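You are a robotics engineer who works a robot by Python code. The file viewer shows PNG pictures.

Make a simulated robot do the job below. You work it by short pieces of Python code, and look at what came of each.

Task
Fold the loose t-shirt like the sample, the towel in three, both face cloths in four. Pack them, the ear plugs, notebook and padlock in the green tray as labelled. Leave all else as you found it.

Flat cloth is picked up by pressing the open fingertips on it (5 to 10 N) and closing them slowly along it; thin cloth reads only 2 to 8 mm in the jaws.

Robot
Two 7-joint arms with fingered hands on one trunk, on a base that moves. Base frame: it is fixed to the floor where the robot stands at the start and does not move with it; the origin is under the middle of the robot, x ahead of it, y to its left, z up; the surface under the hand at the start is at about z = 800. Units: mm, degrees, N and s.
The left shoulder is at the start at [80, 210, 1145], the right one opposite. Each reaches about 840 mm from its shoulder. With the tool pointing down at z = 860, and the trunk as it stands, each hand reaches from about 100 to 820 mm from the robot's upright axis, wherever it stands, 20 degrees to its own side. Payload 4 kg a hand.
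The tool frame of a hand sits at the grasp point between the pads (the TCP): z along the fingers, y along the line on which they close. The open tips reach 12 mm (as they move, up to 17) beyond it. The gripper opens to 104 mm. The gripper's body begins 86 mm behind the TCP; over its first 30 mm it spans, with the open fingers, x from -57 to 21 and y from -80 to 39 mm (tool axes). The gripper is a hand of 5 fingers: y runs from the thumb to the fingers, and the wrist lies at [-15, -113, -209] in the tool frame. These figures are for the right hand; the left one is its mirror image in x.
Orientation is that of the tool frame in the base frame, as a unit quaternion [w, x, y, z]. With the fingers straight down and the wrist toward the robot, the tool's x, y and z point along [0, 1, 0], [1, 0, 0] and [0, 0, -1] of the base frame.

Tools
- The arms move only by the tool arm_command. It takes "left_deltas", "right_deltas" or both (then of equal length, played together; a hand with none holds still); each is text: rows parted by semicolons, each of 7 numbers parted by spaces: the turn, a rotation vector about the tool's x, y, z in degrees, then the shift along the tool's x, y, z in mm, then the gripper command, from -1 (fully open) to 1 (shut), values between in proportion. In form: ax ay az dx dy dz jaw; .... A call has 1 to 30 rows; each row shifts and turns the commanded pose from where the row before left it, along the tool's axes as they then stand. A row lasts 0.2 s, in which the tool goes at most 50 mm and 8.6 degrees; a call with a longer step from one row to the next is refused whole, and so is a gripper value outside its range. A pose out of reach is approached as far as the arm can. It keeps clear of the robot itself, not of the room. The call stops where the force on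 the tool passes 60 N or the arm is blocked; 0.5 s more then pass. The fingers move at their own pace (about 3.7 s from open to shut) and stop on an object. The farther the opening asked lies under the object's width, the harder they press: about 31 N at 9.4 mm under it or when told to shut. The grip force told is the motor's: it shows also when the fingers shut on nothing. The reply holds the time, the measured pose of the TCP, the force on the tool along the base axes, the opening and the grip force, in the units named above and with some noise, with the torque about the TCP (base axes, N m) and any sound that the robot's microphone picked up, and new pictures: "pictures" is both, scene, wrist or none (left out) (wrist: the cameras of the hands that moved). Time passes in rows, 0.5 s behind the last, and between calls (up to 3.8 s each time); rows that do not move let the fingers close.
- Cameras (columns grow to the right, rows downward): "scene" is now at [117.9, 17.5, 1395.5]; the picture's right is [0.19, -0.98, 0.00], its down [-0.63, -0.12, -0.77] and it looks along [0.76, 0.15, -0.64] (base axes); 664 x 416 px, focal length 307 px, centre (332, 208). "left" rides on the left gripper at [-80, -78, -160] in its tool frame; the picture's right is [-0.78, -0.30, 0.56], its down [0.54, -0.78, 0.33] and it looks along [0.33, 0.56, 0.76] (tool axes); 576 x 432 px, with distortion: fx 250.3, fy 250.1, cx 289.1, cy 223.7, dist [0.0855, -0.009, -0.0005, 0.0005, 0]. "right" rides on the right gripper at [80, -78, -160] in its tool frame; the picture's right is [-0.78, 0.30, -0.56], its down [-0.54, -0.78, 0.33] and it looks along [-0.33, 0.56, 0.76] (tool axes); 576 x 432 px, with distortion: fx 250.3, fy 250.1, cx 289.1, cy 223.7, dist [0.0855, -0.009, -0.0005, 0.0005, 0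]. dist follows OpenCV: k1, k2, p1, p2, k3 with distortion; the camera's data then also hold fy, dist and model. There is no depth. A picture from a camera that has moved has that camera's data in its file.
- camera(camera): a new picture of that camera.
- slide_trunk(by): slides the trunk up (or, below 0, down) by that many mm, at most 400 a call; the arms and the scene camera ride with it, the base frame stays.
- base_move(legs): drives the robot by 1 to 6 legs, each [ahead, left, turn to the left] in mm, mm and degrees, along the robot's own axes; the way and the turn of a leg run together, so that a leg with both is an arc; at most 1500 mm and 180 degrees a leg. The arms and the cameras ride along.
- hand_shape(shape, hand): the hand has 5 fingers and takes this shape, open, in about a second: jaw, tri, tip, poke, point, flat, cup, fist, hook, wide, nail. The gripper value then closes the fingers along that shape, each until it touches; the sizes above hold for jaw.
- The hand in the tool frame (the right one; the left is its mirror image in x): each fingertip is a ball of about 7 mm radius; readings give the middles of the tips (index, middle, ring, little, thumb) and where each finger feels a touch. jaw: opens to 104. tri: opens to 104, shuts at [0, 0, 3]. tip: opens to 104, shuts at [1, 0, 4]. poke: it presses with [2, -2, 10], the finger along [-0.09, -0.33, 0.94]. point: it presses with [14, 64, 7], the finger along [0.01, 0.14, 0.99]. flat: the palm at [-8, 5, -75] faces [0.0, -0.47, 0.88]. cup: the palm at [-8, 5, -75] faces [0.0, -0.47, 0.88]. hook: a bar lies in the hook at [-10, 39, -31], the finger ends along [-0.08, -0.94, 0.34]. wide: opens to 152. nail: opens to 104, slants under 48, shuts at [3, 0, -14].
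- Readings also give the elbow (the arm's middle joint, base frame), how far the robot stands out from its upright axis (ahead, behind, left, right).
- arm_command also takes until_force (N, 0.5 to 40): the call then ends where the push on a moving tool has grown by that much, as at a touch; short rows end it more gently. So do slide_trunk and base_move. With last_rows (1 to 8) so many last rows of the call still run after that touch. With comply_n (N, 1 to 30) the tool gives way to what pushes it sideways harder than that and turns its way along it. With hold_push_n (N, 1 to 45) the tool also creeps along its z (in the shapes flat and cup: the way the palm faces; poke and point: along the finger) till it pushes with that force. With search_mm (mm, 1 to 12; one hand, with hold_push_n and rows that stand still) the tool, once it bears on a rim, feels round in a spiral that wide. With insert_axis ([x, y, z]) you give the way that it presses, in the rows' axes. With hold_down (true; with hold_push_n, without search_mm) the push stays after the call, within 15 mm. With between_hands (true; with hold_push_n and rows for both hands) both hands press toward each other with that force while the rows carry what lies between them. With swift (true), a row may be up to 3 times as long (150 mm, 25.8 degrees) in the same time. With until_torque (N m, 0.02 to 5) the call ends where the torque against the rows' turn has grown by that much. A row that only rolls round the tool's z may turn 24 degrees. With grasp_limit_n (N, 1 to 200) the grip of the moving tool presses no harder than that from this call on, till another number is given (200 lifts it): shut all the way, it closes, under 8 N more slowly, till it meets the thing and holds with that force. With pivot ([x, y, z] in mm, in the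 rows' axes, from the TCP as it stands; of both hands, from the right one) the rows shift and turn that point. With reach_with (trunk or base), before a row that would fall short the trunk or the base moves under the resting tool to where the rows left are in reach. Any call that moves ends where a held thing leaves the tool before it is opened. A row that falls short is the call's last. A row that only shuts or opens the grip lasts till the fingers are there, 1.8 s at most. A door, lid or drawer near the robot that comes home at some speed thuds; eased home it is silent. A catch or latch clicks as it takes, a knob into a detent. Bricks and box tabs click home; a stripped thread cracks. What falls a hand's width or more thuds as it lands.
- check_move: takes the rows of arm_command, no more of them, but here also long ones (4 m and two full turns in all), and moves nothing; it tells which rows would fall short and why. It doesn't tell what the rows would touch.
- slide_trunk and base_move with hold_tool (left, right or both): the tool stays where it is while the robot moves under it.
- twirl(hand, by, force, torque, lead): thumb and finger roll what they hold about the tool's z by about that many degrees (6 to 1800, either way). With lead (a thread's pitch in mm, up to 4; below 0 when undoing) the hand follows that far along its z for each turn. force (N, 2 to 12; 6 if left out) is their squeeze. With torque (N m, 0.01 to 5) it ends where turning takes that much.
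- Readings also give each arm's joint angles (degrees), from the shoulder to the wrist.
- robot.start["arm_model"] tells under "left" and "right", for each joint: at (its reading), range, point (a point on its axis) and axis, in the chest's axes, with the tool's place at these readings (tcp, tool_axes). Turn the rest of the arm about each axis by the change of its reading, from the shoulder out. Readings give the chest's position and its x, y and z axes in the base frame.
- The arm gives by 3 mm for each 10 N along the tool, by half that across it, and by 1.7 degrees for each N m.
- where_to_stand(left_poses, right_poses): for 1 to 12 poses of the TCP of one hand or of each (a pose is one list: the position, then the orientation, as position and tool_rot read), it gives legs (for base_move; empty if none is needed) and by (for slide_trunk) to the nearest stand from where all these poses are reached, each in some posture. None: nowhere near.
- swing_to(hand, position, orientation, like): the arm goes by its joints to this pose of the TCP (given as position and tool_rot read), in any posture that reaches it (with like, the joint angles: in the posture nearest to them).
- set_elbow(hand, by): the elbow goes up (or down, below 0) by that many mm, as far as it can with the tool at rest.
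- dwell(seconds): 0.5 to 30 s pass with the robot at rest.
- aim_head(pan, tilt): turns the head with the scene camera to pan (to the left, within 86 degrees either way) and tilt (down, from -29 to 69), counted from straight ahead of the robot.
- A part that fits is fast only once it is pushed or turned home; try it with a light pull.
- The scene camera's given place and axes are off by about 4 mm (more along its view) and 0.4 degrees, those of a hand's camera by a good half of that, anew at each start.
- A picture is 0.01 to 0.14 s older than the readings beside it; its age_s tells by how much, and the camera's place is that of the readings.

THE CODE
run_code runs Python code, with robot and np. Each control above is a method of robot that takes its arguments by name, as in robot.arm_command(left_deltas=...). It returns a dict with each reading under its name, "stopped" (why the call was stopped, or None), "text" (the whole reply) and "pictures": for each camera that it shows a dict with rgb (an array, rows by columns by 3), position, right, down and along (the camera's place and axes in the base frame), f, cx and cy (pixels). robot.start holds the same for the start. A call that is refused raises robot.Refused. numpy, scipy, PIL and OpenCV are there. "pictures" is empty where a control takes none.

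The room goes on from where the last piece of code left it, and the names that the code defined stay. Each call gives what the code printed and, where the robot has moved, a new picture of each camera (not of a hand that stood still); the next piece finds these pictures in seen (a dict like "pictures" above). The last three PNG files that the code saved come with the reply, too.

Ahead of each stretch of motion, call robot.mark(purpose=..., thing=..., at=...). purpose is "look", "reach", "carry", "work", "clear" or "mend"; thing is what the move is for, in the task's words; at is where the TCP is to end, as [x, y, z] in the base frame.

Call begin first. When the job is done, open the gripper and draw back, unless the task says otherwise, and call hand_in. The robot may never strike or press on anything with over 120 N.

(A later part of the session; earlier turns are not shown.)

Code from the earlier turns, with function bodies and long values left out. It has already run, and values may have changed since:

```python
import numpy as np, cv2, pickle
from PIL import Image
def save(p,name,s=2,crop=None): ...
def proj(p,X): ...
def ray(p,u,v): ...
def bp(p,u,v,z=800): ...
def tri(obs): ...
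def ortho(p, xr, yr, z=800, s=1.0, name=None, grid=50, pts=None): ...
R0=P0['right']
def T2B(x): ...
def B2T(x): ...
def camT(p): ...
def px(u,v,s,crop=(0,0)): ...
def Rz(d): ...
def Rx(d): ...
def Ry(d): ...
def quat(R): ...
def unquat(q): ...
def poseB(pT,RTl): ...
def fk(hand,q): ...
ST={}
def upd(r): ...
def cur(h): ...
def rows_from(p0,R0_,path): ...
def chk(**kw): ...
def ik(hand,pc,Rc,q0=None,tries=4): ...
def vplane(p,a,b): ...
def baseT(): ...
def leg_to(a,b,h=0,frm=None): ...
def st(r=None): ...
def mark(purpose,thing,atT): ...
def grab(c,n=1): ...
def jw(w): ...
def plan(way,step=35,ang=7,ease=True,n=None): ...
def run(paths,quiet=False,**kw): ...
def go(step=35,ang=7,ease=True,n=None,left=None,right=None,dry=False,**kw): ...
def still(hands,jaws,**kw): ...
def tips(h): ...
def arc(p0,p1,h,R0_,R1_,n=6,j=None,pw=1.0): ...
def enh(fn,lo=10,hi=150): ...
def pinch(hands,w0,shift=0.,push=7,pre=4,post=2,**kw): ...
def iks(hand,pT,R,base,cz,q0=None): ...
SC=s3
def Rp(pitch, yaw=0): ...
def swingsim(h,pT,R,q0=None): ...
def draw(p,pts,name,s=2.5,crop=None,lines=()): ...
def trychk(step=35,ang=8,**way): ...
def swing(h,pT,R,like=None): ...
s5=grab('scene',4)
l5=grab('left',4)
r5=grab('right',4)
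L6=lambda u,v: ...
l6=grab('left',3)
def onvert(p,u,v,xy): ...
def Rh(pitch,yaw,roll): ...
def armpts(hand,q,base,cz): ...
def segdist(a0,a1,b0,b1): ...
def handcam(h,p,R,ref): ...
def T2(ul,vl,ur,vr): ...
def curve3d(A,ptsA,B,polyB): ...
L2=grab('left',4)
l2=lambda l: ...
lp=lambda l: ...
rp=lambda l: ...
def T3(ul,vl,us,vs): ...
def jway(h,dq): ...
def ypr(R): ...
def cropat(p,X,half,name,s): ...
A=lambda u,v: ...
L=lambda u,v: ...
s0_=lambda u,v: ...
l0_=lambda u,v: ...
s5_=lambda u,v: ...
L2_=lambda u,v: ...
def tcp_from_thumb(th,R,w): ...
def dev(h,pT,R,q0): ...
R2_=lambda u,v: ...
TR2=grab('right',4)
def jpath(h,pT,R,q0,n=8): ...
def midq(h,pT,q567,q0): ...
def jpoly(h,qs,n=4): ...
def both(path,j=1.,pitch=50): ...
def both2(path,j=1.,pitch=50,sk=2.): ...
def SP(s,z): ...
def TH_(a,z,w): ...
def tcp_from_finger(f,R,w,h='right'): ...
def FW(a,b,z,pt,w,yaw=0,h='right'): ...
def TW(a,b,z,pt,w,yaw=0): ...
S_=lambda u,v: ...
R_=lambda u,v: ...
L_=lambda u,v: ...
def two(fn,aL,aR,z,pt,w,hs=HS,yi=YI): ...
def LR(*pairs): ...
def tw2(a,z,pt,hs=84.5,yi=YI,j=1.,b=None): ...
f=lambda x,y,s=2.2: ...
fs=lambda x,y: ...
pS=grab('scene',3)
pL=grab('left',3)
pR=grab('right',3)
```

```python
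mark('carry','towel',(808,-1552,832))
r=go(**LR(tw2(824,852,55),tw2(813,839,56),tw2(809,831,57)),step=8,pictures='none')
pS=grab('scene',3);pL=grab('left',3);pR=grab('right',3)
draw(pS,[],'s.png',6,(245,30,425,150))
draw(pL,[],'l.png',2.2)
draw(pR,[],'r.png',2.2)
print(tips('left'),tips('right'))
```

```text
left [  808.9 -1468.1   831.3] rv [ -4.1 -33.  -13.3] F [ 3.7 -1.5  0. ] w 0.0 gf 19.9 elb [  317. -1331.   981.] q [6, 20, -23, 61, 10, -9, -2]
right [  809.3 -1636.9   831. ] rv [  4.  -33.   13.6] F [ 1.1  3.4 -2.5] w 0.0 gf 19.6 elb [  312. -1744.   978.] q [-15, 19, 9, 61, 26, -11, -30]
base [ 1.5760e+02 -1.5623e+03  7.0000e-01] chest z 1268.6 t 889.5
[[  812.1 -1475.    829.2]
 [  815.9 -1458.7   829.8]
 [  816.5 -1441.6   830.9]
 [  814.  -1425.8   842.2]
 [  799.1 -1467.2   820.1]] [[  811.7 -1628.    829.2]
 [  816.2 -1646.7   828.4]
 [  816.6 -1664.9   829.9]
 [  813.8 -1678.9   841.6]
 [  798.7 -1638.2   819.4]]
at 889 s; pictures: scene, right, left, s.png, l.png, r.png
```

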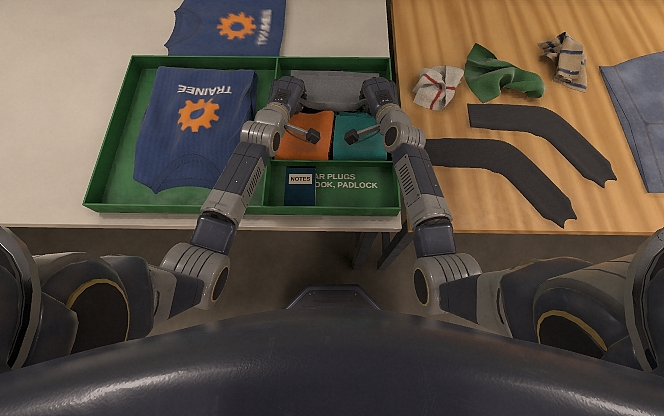

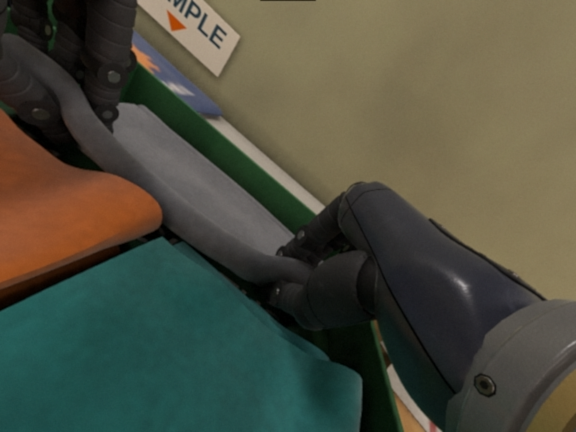

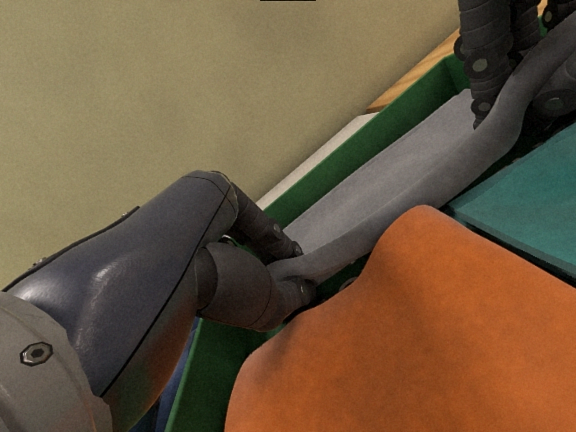

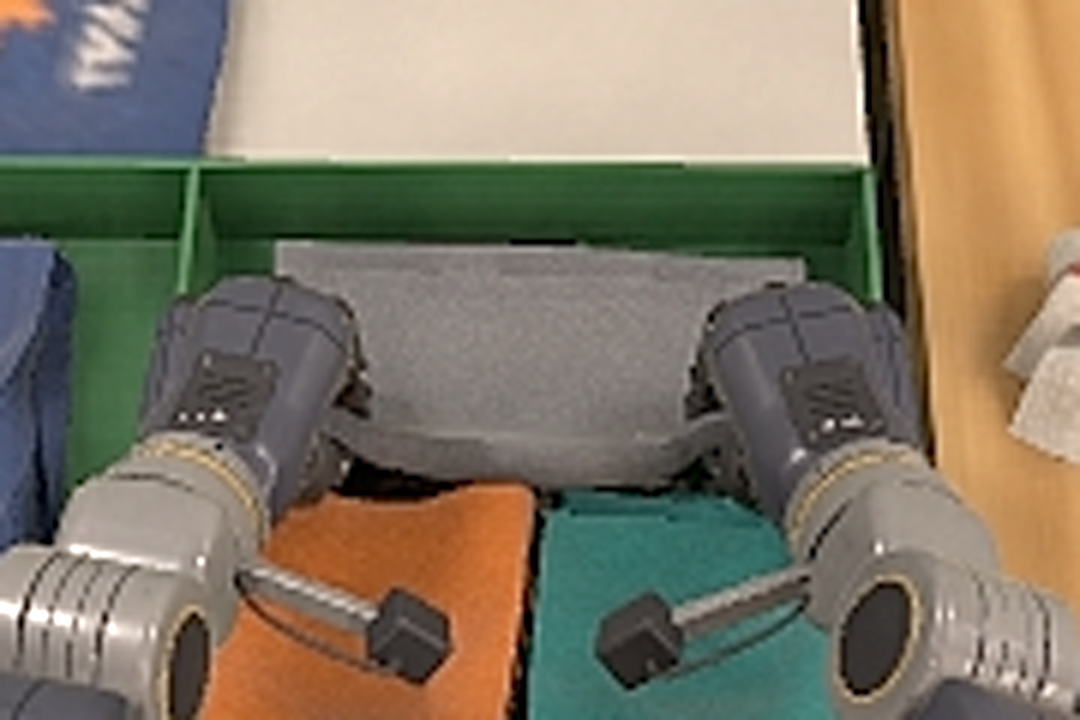

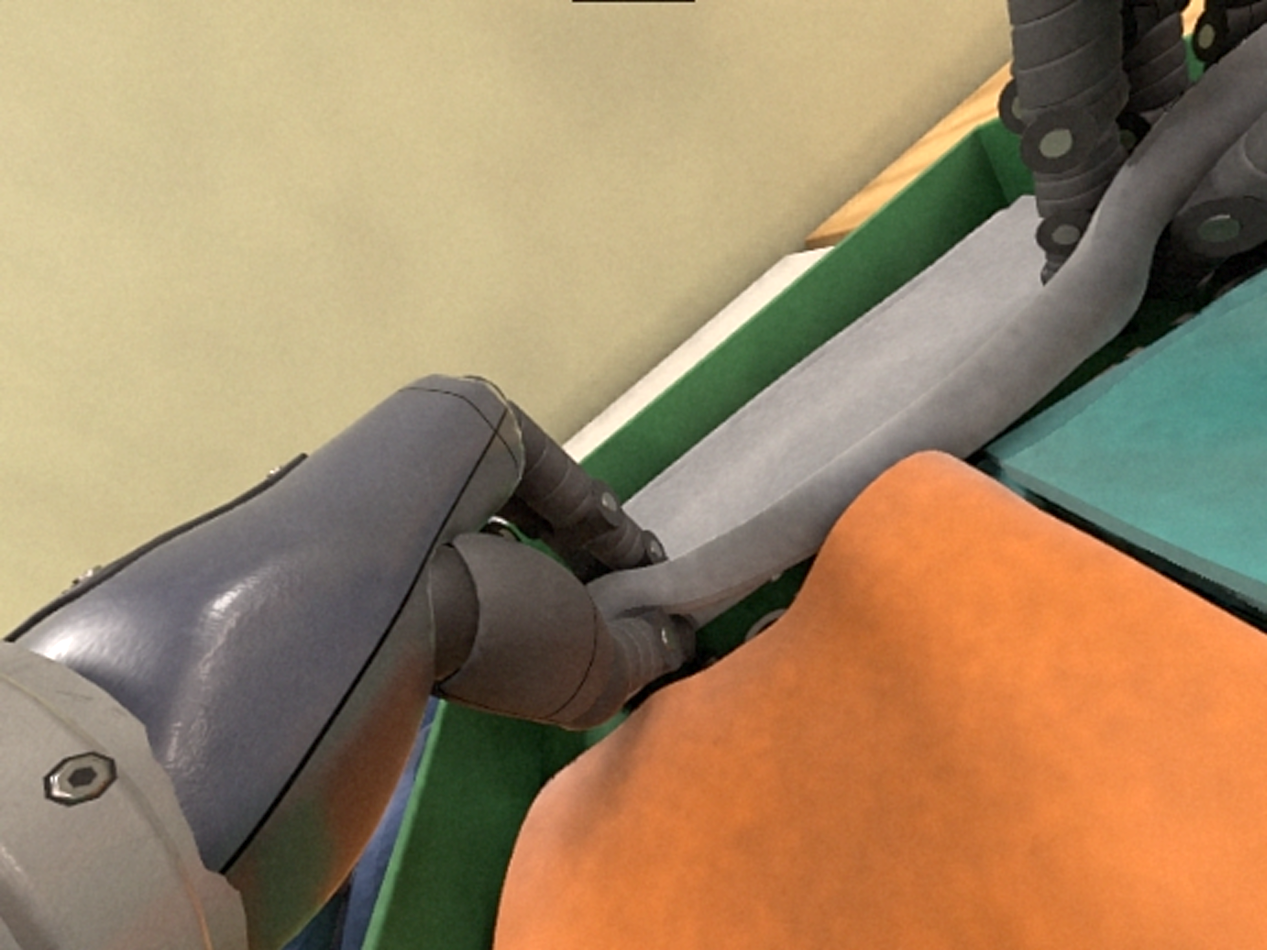

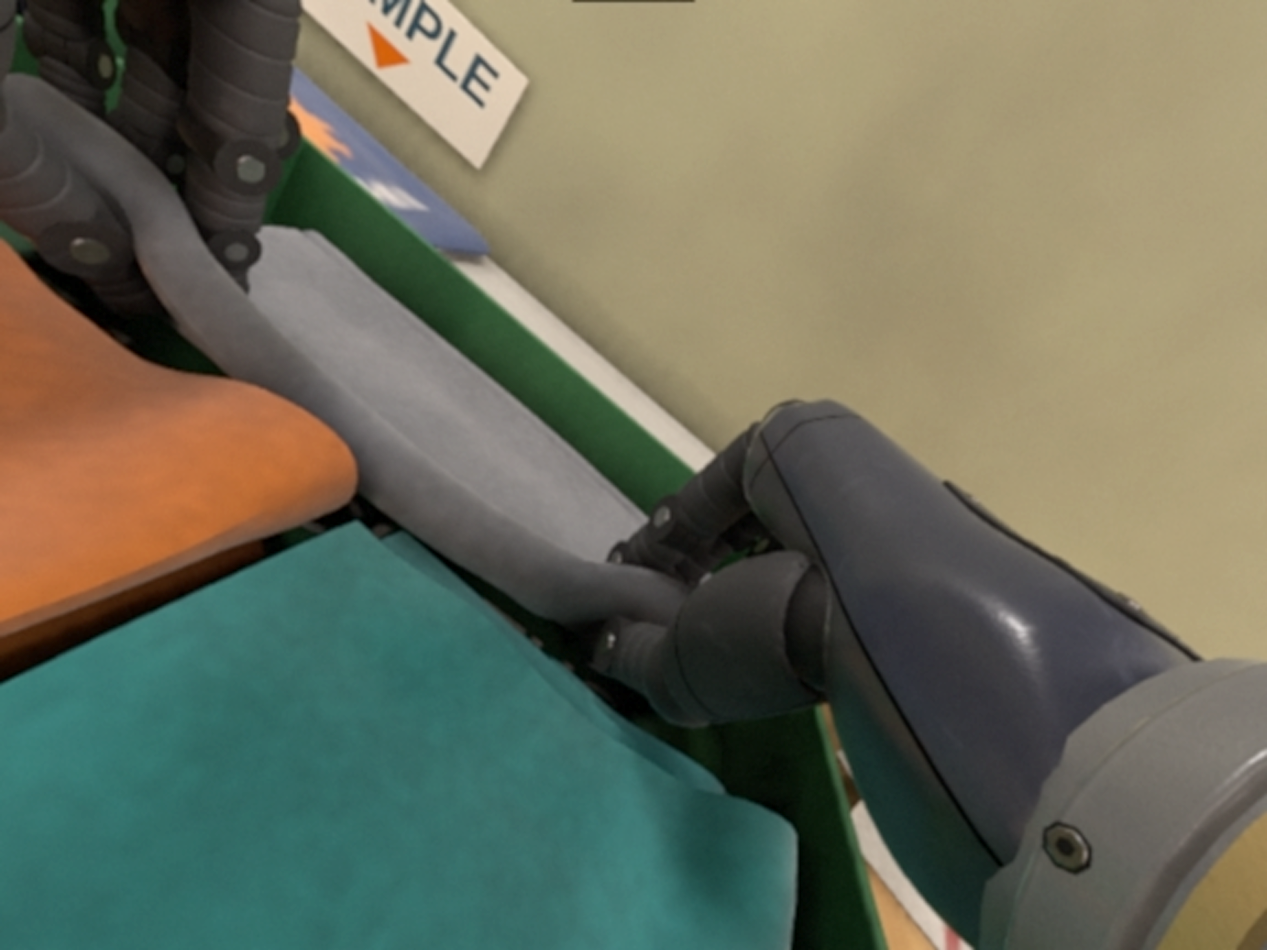

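```python
mark('carry','towel',(825,-1552,827))
r=go(left=[((821,-1467.5,827),Rp(56,-14),1.)],right=[((829,-1636.5,827),Rp(56,14),1.)],step=5,pictures='none')
pS=grab('scene',3);pL=grab('left',3);pR=grab('right',3)
draw(pS,[],'s.png',6,(245,30,425,150))
draw(pL,[],'l.png',2.2)
draw(pR,[],'r.png',2.2)
print(tips('left'),tips('right'))
```

```text
left [  821.  -1467.7   827.7] rv [ -4.2 -33.7 -13.9] F [ 0.2 -1.8  1.4] w 0.0 gf 20.4 elb [  331. -1326.   986.] q [7, 23, -26, 56, 13, -6, -3]
right [  828.4 -1636.9   827.7] rv [  4.  -33.6  13.6] F [ 1.7  3.2 -1. ] w 0.0 gf 20.2 elb [  332. -1749.   984.] q [-10, 22, 2, 55, 32, -8, -34]
base [ 1.5760e+02 -1.5623e+03  7.0000e-01] chest z 1268.7 t 890.9
[[  824.1 -1474.7   825.6]
 [  828.  -1458.4   826.3]
 [  827.2 -1441.4   826. ]
 [  826.3 -1425.5   838.6]
 [  811.3 -1466.7   816.4]] [[  830.9 -1628.    825.9]
 [  835.3 -1646.6   825.1]
 [  835.7 -1664.9   826.7]
 [  832.8 -1678.9   838.3]
 [  817.9 -1638.2   816. ]]
at 891 s; pictures: scene, right, left, s.png, l.png, r.png
```

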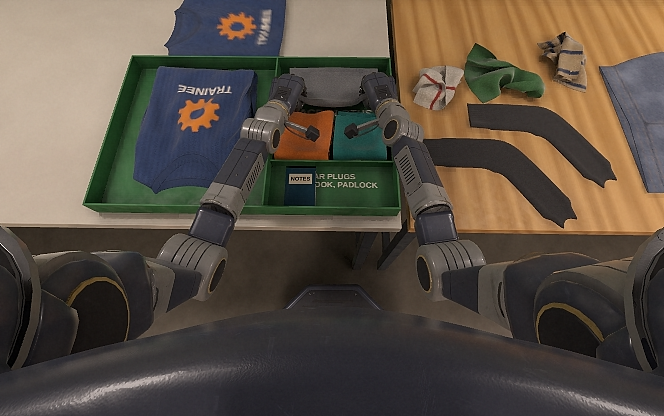

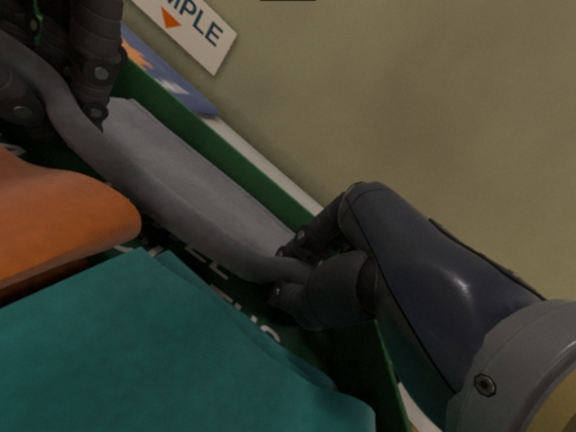

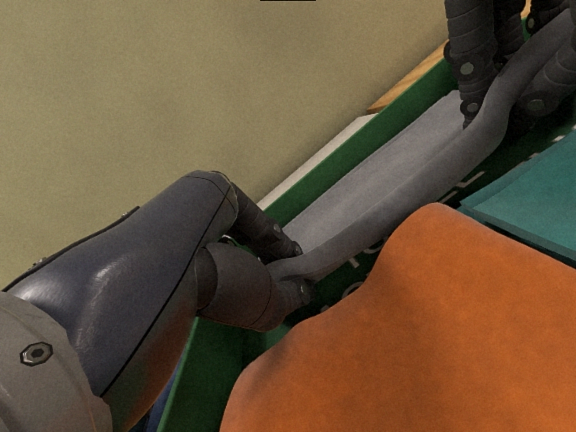

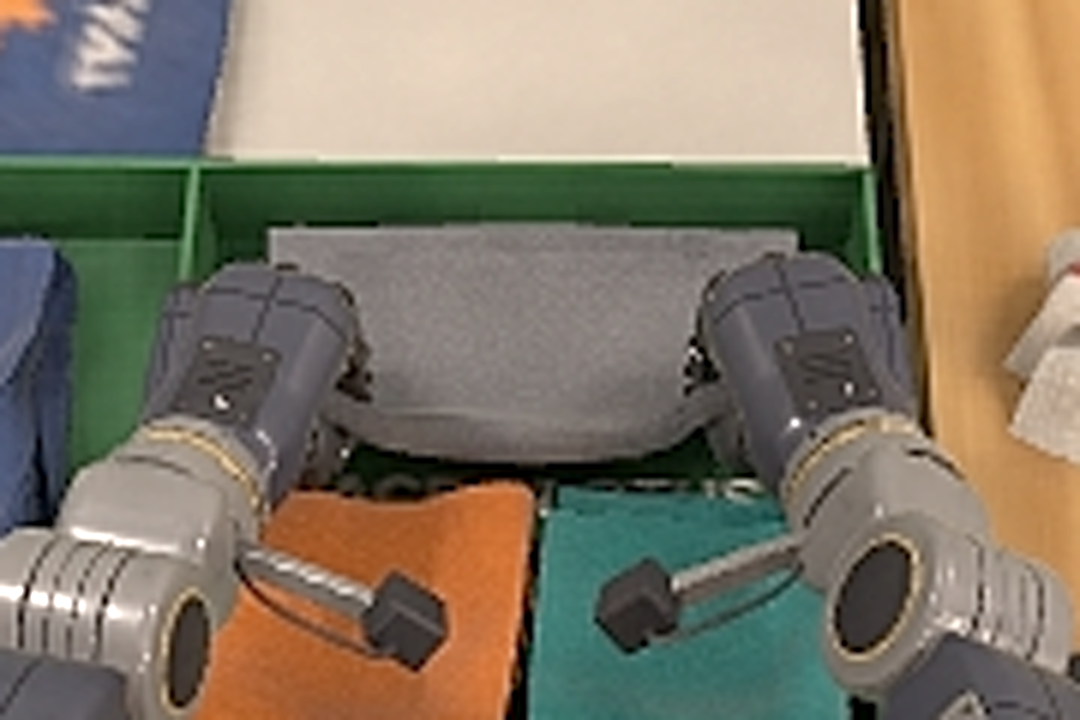

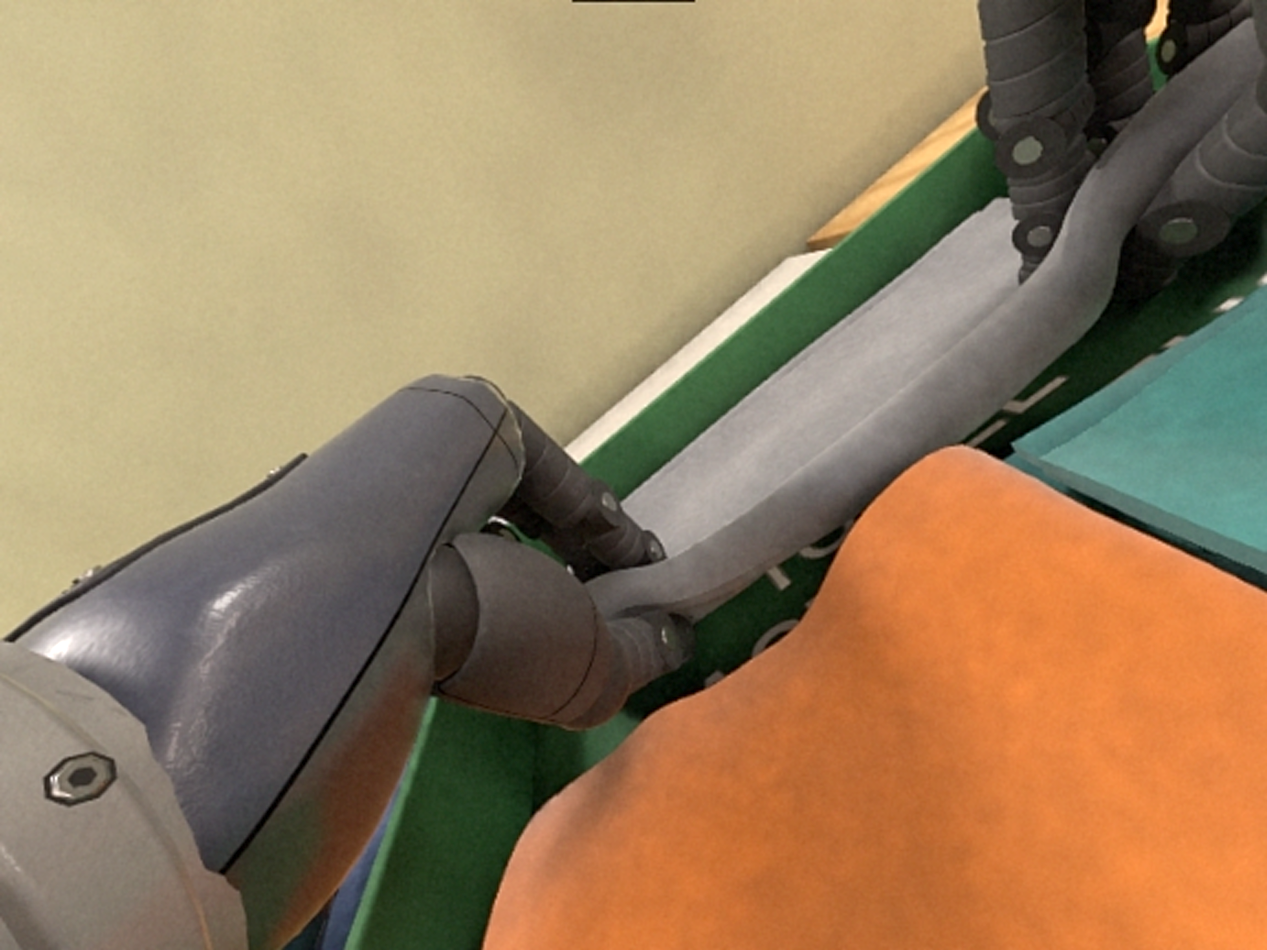

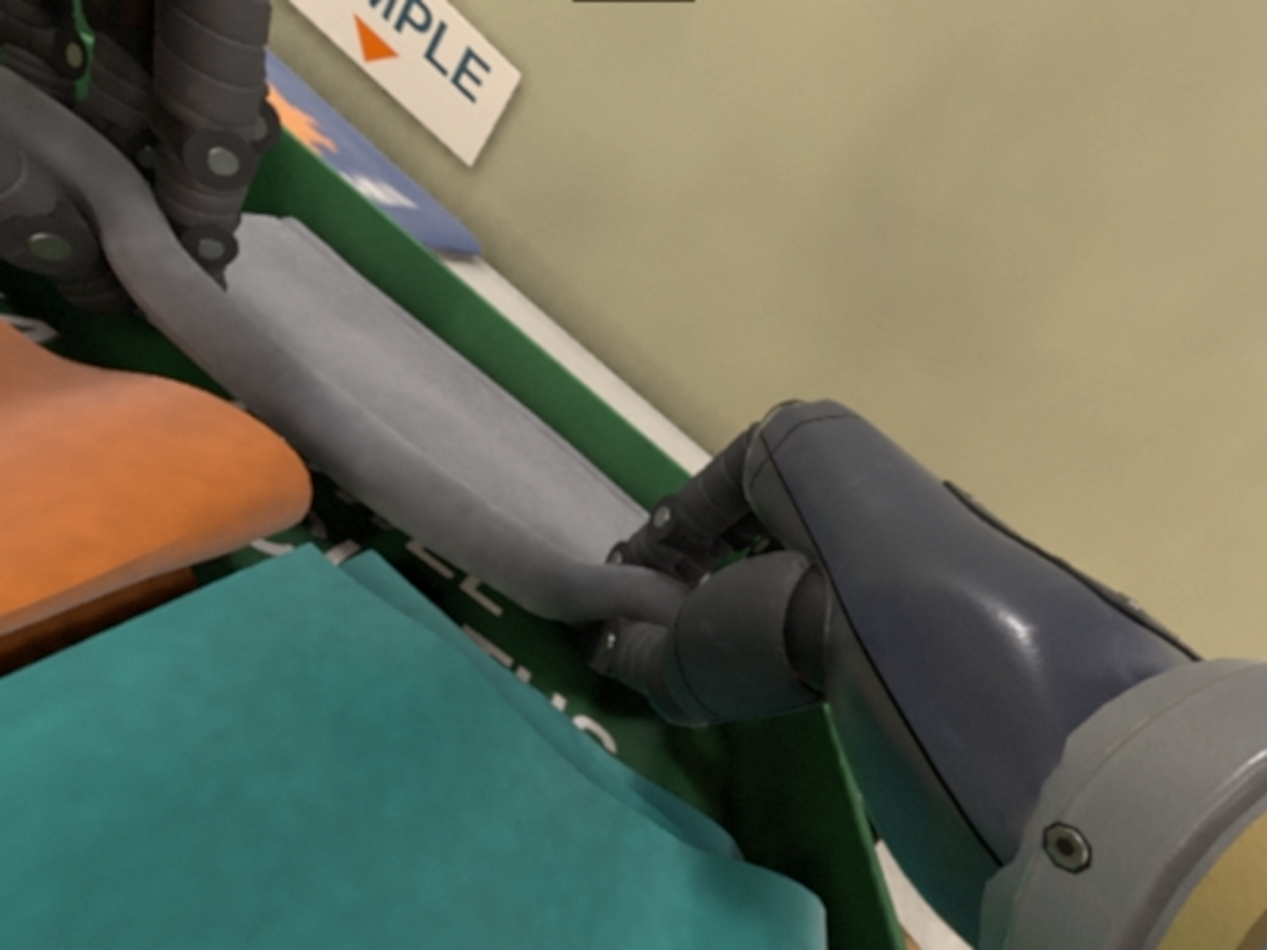

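```python
mark('clear','towel',(760,-1552,930))
def tt(aL,aR,z,pt,w): return TW(aL,-1466.7,z,pt,w,-14),TW(aR,-1638.2,z,pt,w,14)
r=go(**LR(tt(809,815,818,56,36)),n=6,ease=False,pictures='none')
print(tips('left')[[0,4]],tips('right')[[0,4]])
r=go(**LR(tt(800,803,822,57,40),tt(788,790,836,58,40),tt(774,775,853,58,40),tt(755,755,885,60,40)),step=8,pictures='none')
pS=grab('scene',3);pL=grab('left',3);pR=grab('right',3)
draw(pS,[],'s.png',6,(245,30,425,150))
draw(pL,[],'l.png',2.2)
draw(pR,[],'r.png',2.2)
print(tips('left'),tips('right'))
```

```text
left [  829.2 -1471.1   833.5] rv [ -4.  -33.8 -13.5] F [ 1.4 -0.9 -2.9] w 36.5 gf 0.1 elb [  337. -1334.   987.] q [4, 24, -21, 56, 10, -7, -2]
right [  835.2 -1633.4   832.9] rv [  4.1 -34.1  14.1] F [-0.2  1.2 -2.2] w 36.5 gf 0.1 elb [  338. -1749.   986.] q [-10, 24, 1, 54, 33, -8, -35]
base [ 1.5760e+02 -1.5623e+03  7.0000e-01] chest z 1268.6 t 892.6
[[  850.  -1482.9   844.5]
 [  810.7 -1466.3   817.2]] [[  855.1 -1621.3   843.6]
 [  815.3 -1638.7   816.1]]
left [  776.6 -1471.6   901.4] rv [ -3.7 -29.9 -13.7] F [ 3.2 -0.7 -3. ] w 40.3 gf 0.1 elb [  293. -1335.   974.] q [5, 16, -20, 82, 6, -29, -1]
right [  777.8 -1632.7   902.2] rv [  3.9 -29.5  13.6] F [ 1.3  3.  -0.6] w 40.3 gf 0.1 elb [  289. -1729.   975.] q [-30, 16, 24, 82, 7, -30, -14]
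base [ 1.5760e+02 -1.5623e+03  7.0000e-01] chest z 1268.4 t 895.7
[[  799.5 -1484.    910.6]
 [  803.6 -1467.6   912.2]
 [  806.3 -1450.1   915.1]
 [  804.9 -1433.9   926.6]
 [  755.8 -1466.9   885.3]] [[  801.6 -1621.2   912.8]
 [  805.  -1637.1   912.1]
 [  807.2 -1654.5   915.7]
 [  806.6 -1668.6   927.4]
 [  755.1 -1638.7   886.1]]
at 896 s; pictures: scene, right, left, s.png, l.png, r.png
```

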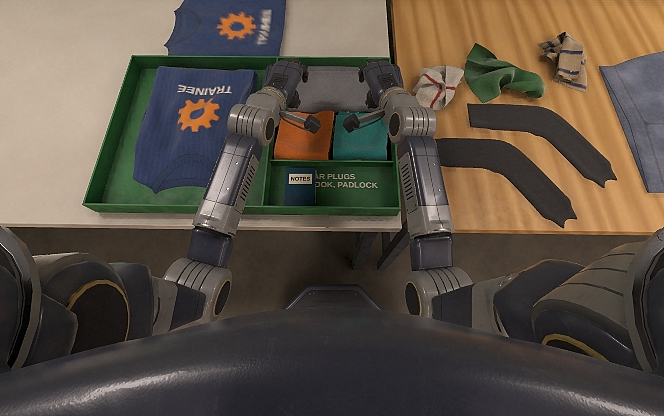

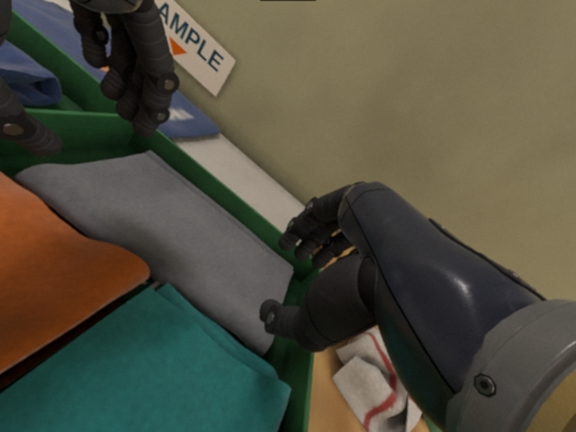

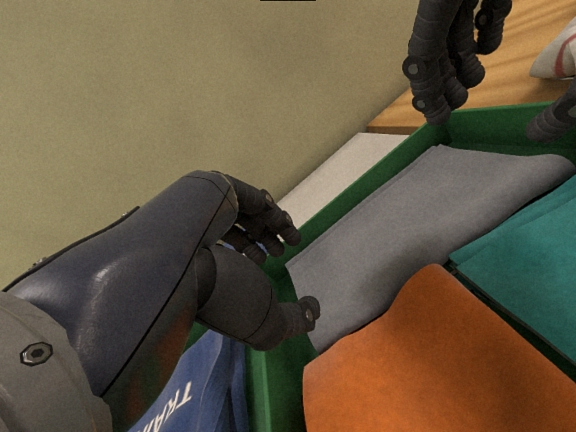

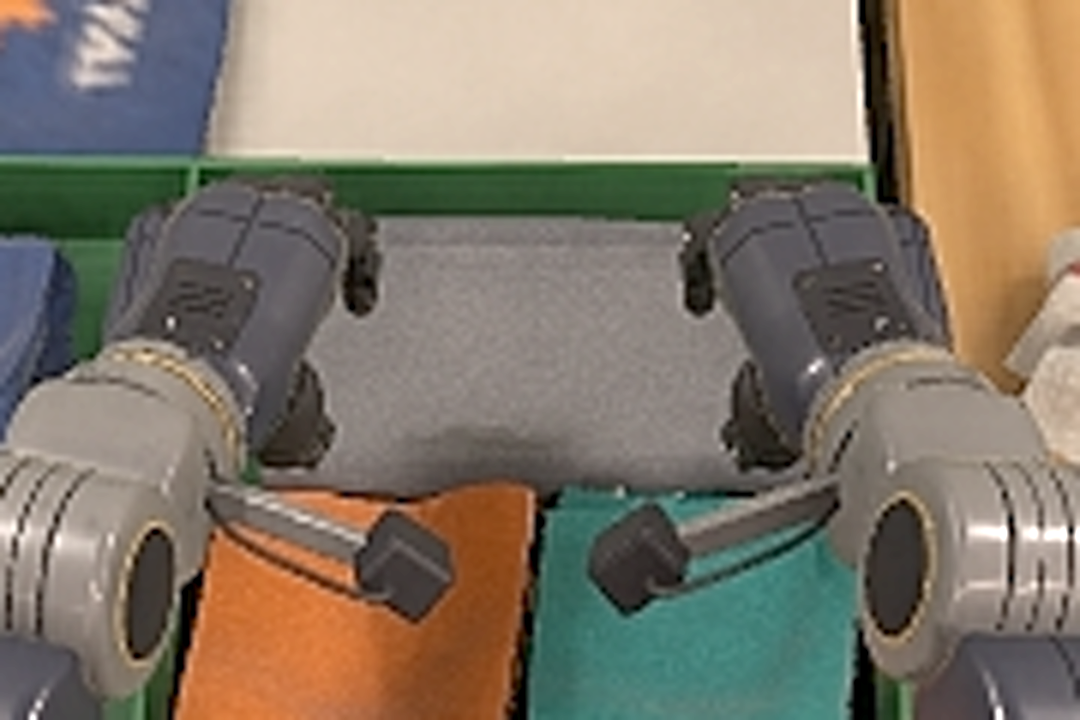

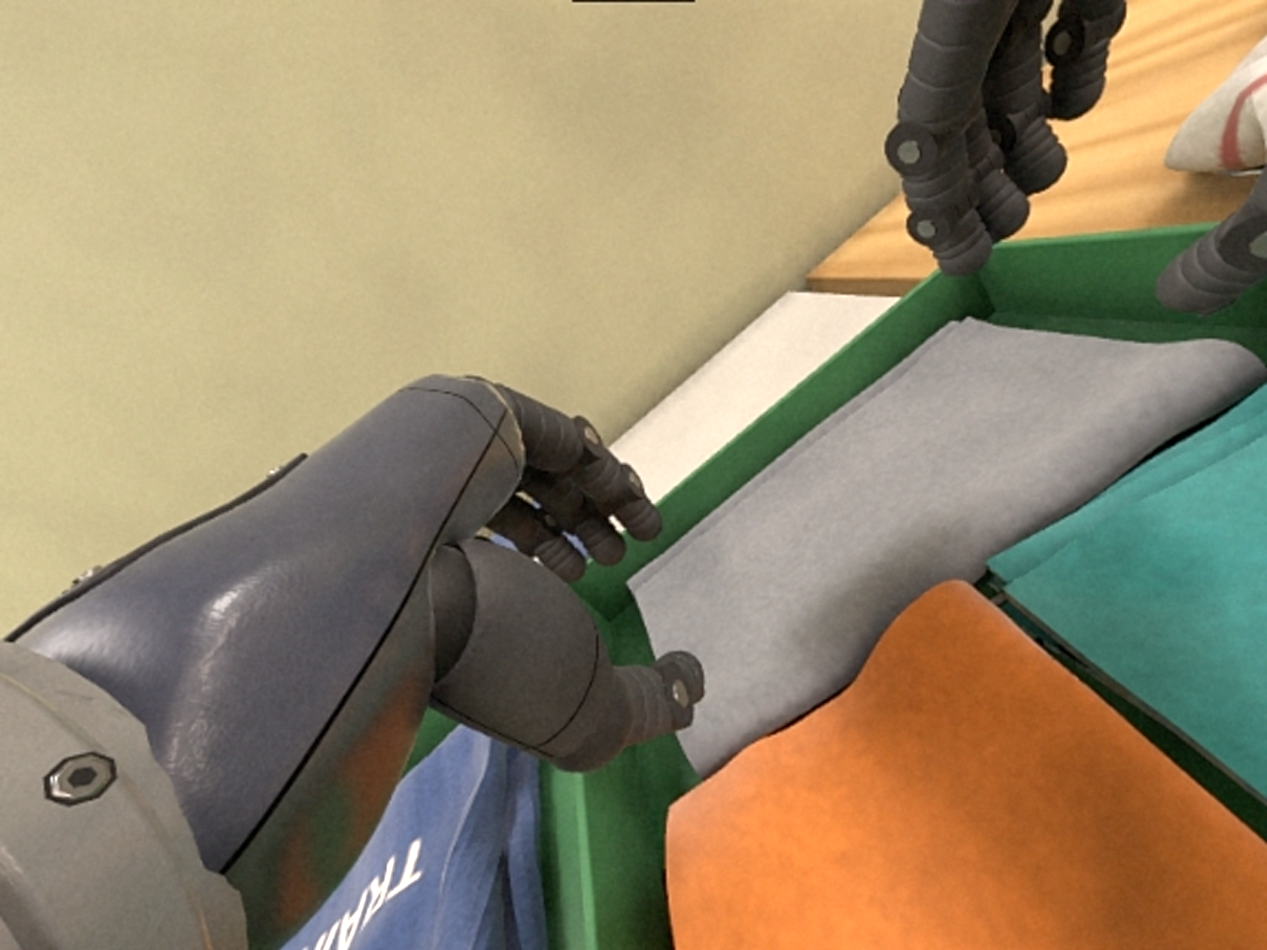

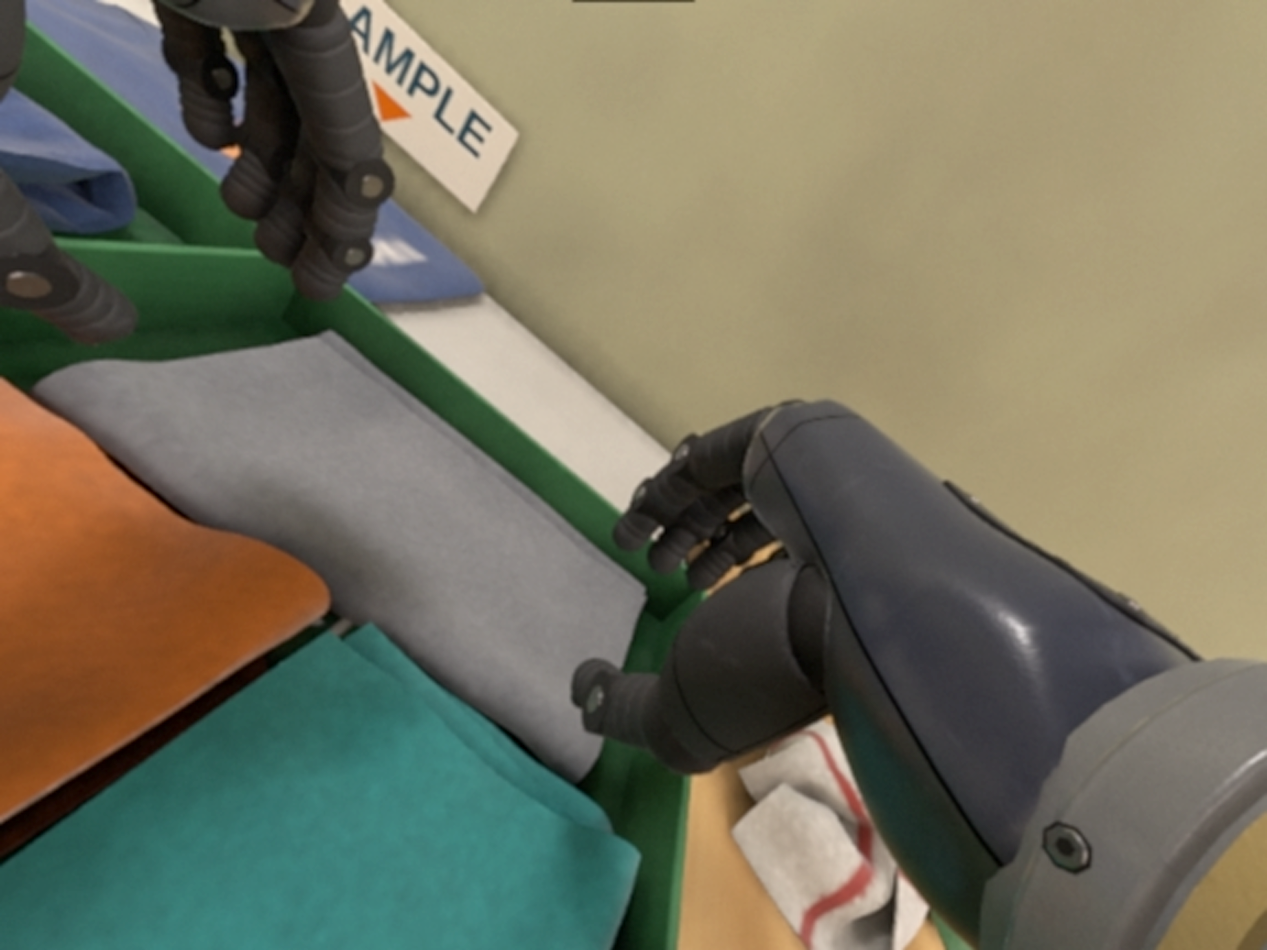

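```python
print(ST['stands out'],ST['trunk travel left (down, up)'],ST['chest position'],ST['chest axes'])
qL=ST['left_joint angles'];qR=ST['right_joint angles']
def Rt(pt,yaw,tilt=0):
    from scipy.spatial.transform import Rotation as Rot
    return Rp(pt,yaw)@Rot.from_euler('y',tilt,degrees=True).as_matrix()
print(Rt(90,-65,15).round(2))
for base in [(365,-100,0),(365,-130,0),(365,-160,0)]:
  for cz in (1268,1220):
    print(base,cz)
    for z in (812,950):
        print('  ',z,iks('left',(1058,44,z),Rp(90,-65),base,cz,qL),iks('left',(1058,44,z),Rt(90,-65,15),base,cz,qL),iks('right',(1070,-113,z+5),Rp(85,22),base,cz,qR))
for j in robot.start['arm_model']['left']['joints'] if 'joints' in robot.start['arm_model']['left'] else []: print(j['range'])
print(robot.start['arm_model']['left'].keys() if isinstance(robot.start['arm_model']['left'],dict) else '')
import glob,os
print(sorted(glob.glob('*.png'),key=os.path.getmtime)[:60])
```

```text
[670.0, 270.0, 280.0, 300.0] [-644.0, 196.0] [607.2, -1444.8, 1268.4] [[0.9528, 0.3036, -0.0023], [-0.3036, 0.9528, -0.0001], [0.0022, 0.0008, 1.0]]
[[ 0.88  0.42  0.23]
 [ 0.41 -0.91  0.11]
 [ 0.26  0.   -0.97]]
(365, -100, 0) 1268
   812 l q[5, 66, -39, 2, 79, -56, -88] e28 elb[708, 144, 1131] l q[7, 57, -29, 16, 63, -48, -88] e0 elb[683, 147, 1093] r q[-15, 55, 2, 18, 8, -32, -14] e0 elb[670, -248, 1081]
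   950 l q[7, 74, -31, 11, 66, -71, -74] e0 elb[723, 156, 1172] l q[17, 62, -44, 43, 62, -63, -64] e0 elb[684, 199, 1114] r q[-27, 59, 34, 44, -14, -57, -21] e0 elb[658, -188, 1099]
(365, -100, 0) 1220
   812 l q[5, 70, -28, 2, 67, -61, -85] e14 elb[717, 141, 1101] l q[12, 57, -39, 30, 63, -53, -76] e0 elb[678, 173, 1045] r q[-18, 53, 12, 31, 0, -43, -15] e0 elb[659, -235, 1026]
   950 l q[10, 77, -42, 18, 74, -75, -68] e0 elb[724, 174, 1139] l q[18, 65, -42, 46, 61, -69, -60] e0 elb[692, 203, 1081] r q[-27, 62, 31, 47, -14, -64, -20] e0 elb[667, -186, 1064]
(365, -130, 0) 1268
   812 l q[8, 66, -40, 2, 80, -58, -90] e30 elb[706, 128, 1132] l q[9, 58, -24, 15, 60, -50, -92] e0 elb[683, 125, 1095] r q[-19, 59, 10, 11, -2, -28, -10] e0 elb[677, -257, 1099]
   950 l q[9, 76, -26, 8, 62, -73, -79] e0 elb[724, 133, 1178] l q[21, 63, -48, 42, 67, -63, -67] e0 elb[681, 188, 1121] r q[-30, 61, 36, 40, -19, -55, -18] e0 elb[658, -204, 1109]
(365, -130, 0) 1220
   812 l q[8, 70, -31, 2, 70, -63, -87] e16 elb[715, 126, 1102] l q[15, 58, -39, 29, 65, -55, -80] e0 elb[676, 155, 1047] r q[-23, 56, 20, 26, -8, -40, -13] e0 elb[662, -242, 1039]
   950 l q[12, 78, -40, 16, 74, -77, -72] e0 elb[723, 153, 1143] l q[22, 67, -47, 45, 67, -68, -63] e0 elb[688, 194, 1090] r q[-28, 63, 27, 44, -15, -62, -15] e0 elb[668, -211, 1069]
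(365, -160, 0) 1268
   812 l q[11, 66, -42, 2, 82, -59, -92] e33 elb[703, 111, 1133] l q[11, 60, -23, 11, 61, -51, -97] e0 elb[686, 105, 1102] r q[-20, 64, -29, 2, 30, -24, -1] e3 elb[692, -289, 1122]
   950 l q[10, 78, -12, 2, 50, -73, -84] e1 elb[727, 106, 1190] l q[25, 65, -51, 40, 72, -63, -70] e0 elb[678, 174, 1129] r q[-29, 62, 26, 36, -16, -53, -10] e0 elb[663, -239, 1112]
(365, -160, 0) 1220
   812 l q[11, 70, -34, 2, 73, -64, -89] e19 elb[712, 111, 1103] l q[18, 59, -39, 27, 67, -56, -84] e0 elb[675, 136, 1051] r q[-23, 60, 10, 20, -6, -37, -4] e0 elb[671, -271, 1052]
   950 l q[13, 80, -35, 11, 70, -78, -76] e0 elb[724, 127, 1150] l q[25, 68, -50, 44, 71, -68, -66] e0 elb[683, 180, 1097] r q[-29, 65, 26, 39, -17, -60, -10] e0 elb[669, -233, 1077]
dict_keys(['at', 'range', 'point', 'axis', 'slides', 'tcp', 'tool_axes'])
['s1.png', 's1c.png', 'l0.png', 'o0.png', 'r0.png', 's0.png', 'o3.png', 'o2.png', 'o1.png', 'o.png', 'c.png', 'a.png', 'b.png', 's.png', 'l.png', 'r.png']
at 896 s; pictures: none, as the robot has not moved
```

```python
print(robot.start['arm_model']['left']['range'],robot.start['arm_model']['right']['range'])
cands=[]
for k,v in list(globals().items()):
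    if isinstance(v,dict) and 'rgb' in v and 'position' in v:
        try:
            uv=proj(v,np.array([1065,-40,810.]));H,W=v['rgb'].shape[:2]
            if 20<uv[0]<W-20 and 20<uv[1]<H-20: cands.append((np.linalg.norm(np.array(v['position'])-[1065,-40,810]).round(),k,uv.round()))
        except Exception as e: pass
print(sorted(cands,key=lambda c:c[0]))
```

```text
[[-107.0, 107.0], [-66.0, 124.0], [-147.0, 147.0], [2.0, 147.0], [-164.0, 164.0], [-115.0, 115.0], [-172.0, 172.0]] [[-107.0, 107.0], [-66.0, 124.0], [-147.0, 147.0], [2.0, 147.0], [-164.0, 164.0], [-115.0, 115.0], [-172.0, 172.0]]
[(np.float64(274.0), 'l6', array([400.,  92.])), (np.float64(422.0), 'l5', array([401.,  67.])), (np.float64(603.0), 'r5', array([225.,  97.])), (np.float64(719.0), 'R0', array([339.,  77.])), (np.float64(759.0), 'L2', array([387., 184.])), (np.float64(787.0), 'l0', array([252.,  28.])), (np.float64(797.0), 'TR2', array([302., 231.])), (np.float64(820.0), 'TL2', array([202., 130.])), (np.float64(980.0), 's5', array([350., 168.])), (np.float64(1000.0), 'SC', array([241., 108.])), (np.float64(1080.0), 'l7', array([305., 314.])), (np.float64(1114.0), 's0', array([311., 166.])), (np.float64(1115.0), 'S0', array([400., 170.])), (np.float64(1124.0), 'TB2', array([315.,  33.])), (np.float64(1124.0), 'TB3', array([315.,  33.])), (np.float64(1125.0), 'TB', array([315.,  33.])), (np.float64(1130.0), 'P1', array([137., 225.])), (np.float64(1205.0), 'S', array([194.,  33.])), (np.float64(1207.0), 'TA', array([194.,  33.])), (np.float64(1213.0), 'TB4', array([317.,  67.])), (np.float64(1216.0), 'L4', array([135., 308.])), (np.float64(1233.0), 's2', array([ 64., 203.])), (np.float64(1284.0), 'r7', array([171., 106.])), (np.float64(1438.0), 's7', array([269., 146.])), (np.float64(1714.0), 'STRAY',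 array([ 32., 117.]))]
at 896 s; pictures: none, as the robot has not moved
```

```python
draw(l6,[],'a.png',2.2)
draw(l5,[],'b.png',2.2)
ims=[]
for p in (r5,R0,L2,TR2,s5,SC):
    ims.append(ortho(p,(960,1160),(-200,120),810,1.6,None))
Image.fromarray((np.clip(np.vstack([np.hstack(ims[:3]),np.hstack(ims[3:])])/190.,0,1)*255).astype(np.uint8)).save('c.png')
```

```text
at 896 s; pictures: a.png, b.png, c.png
```

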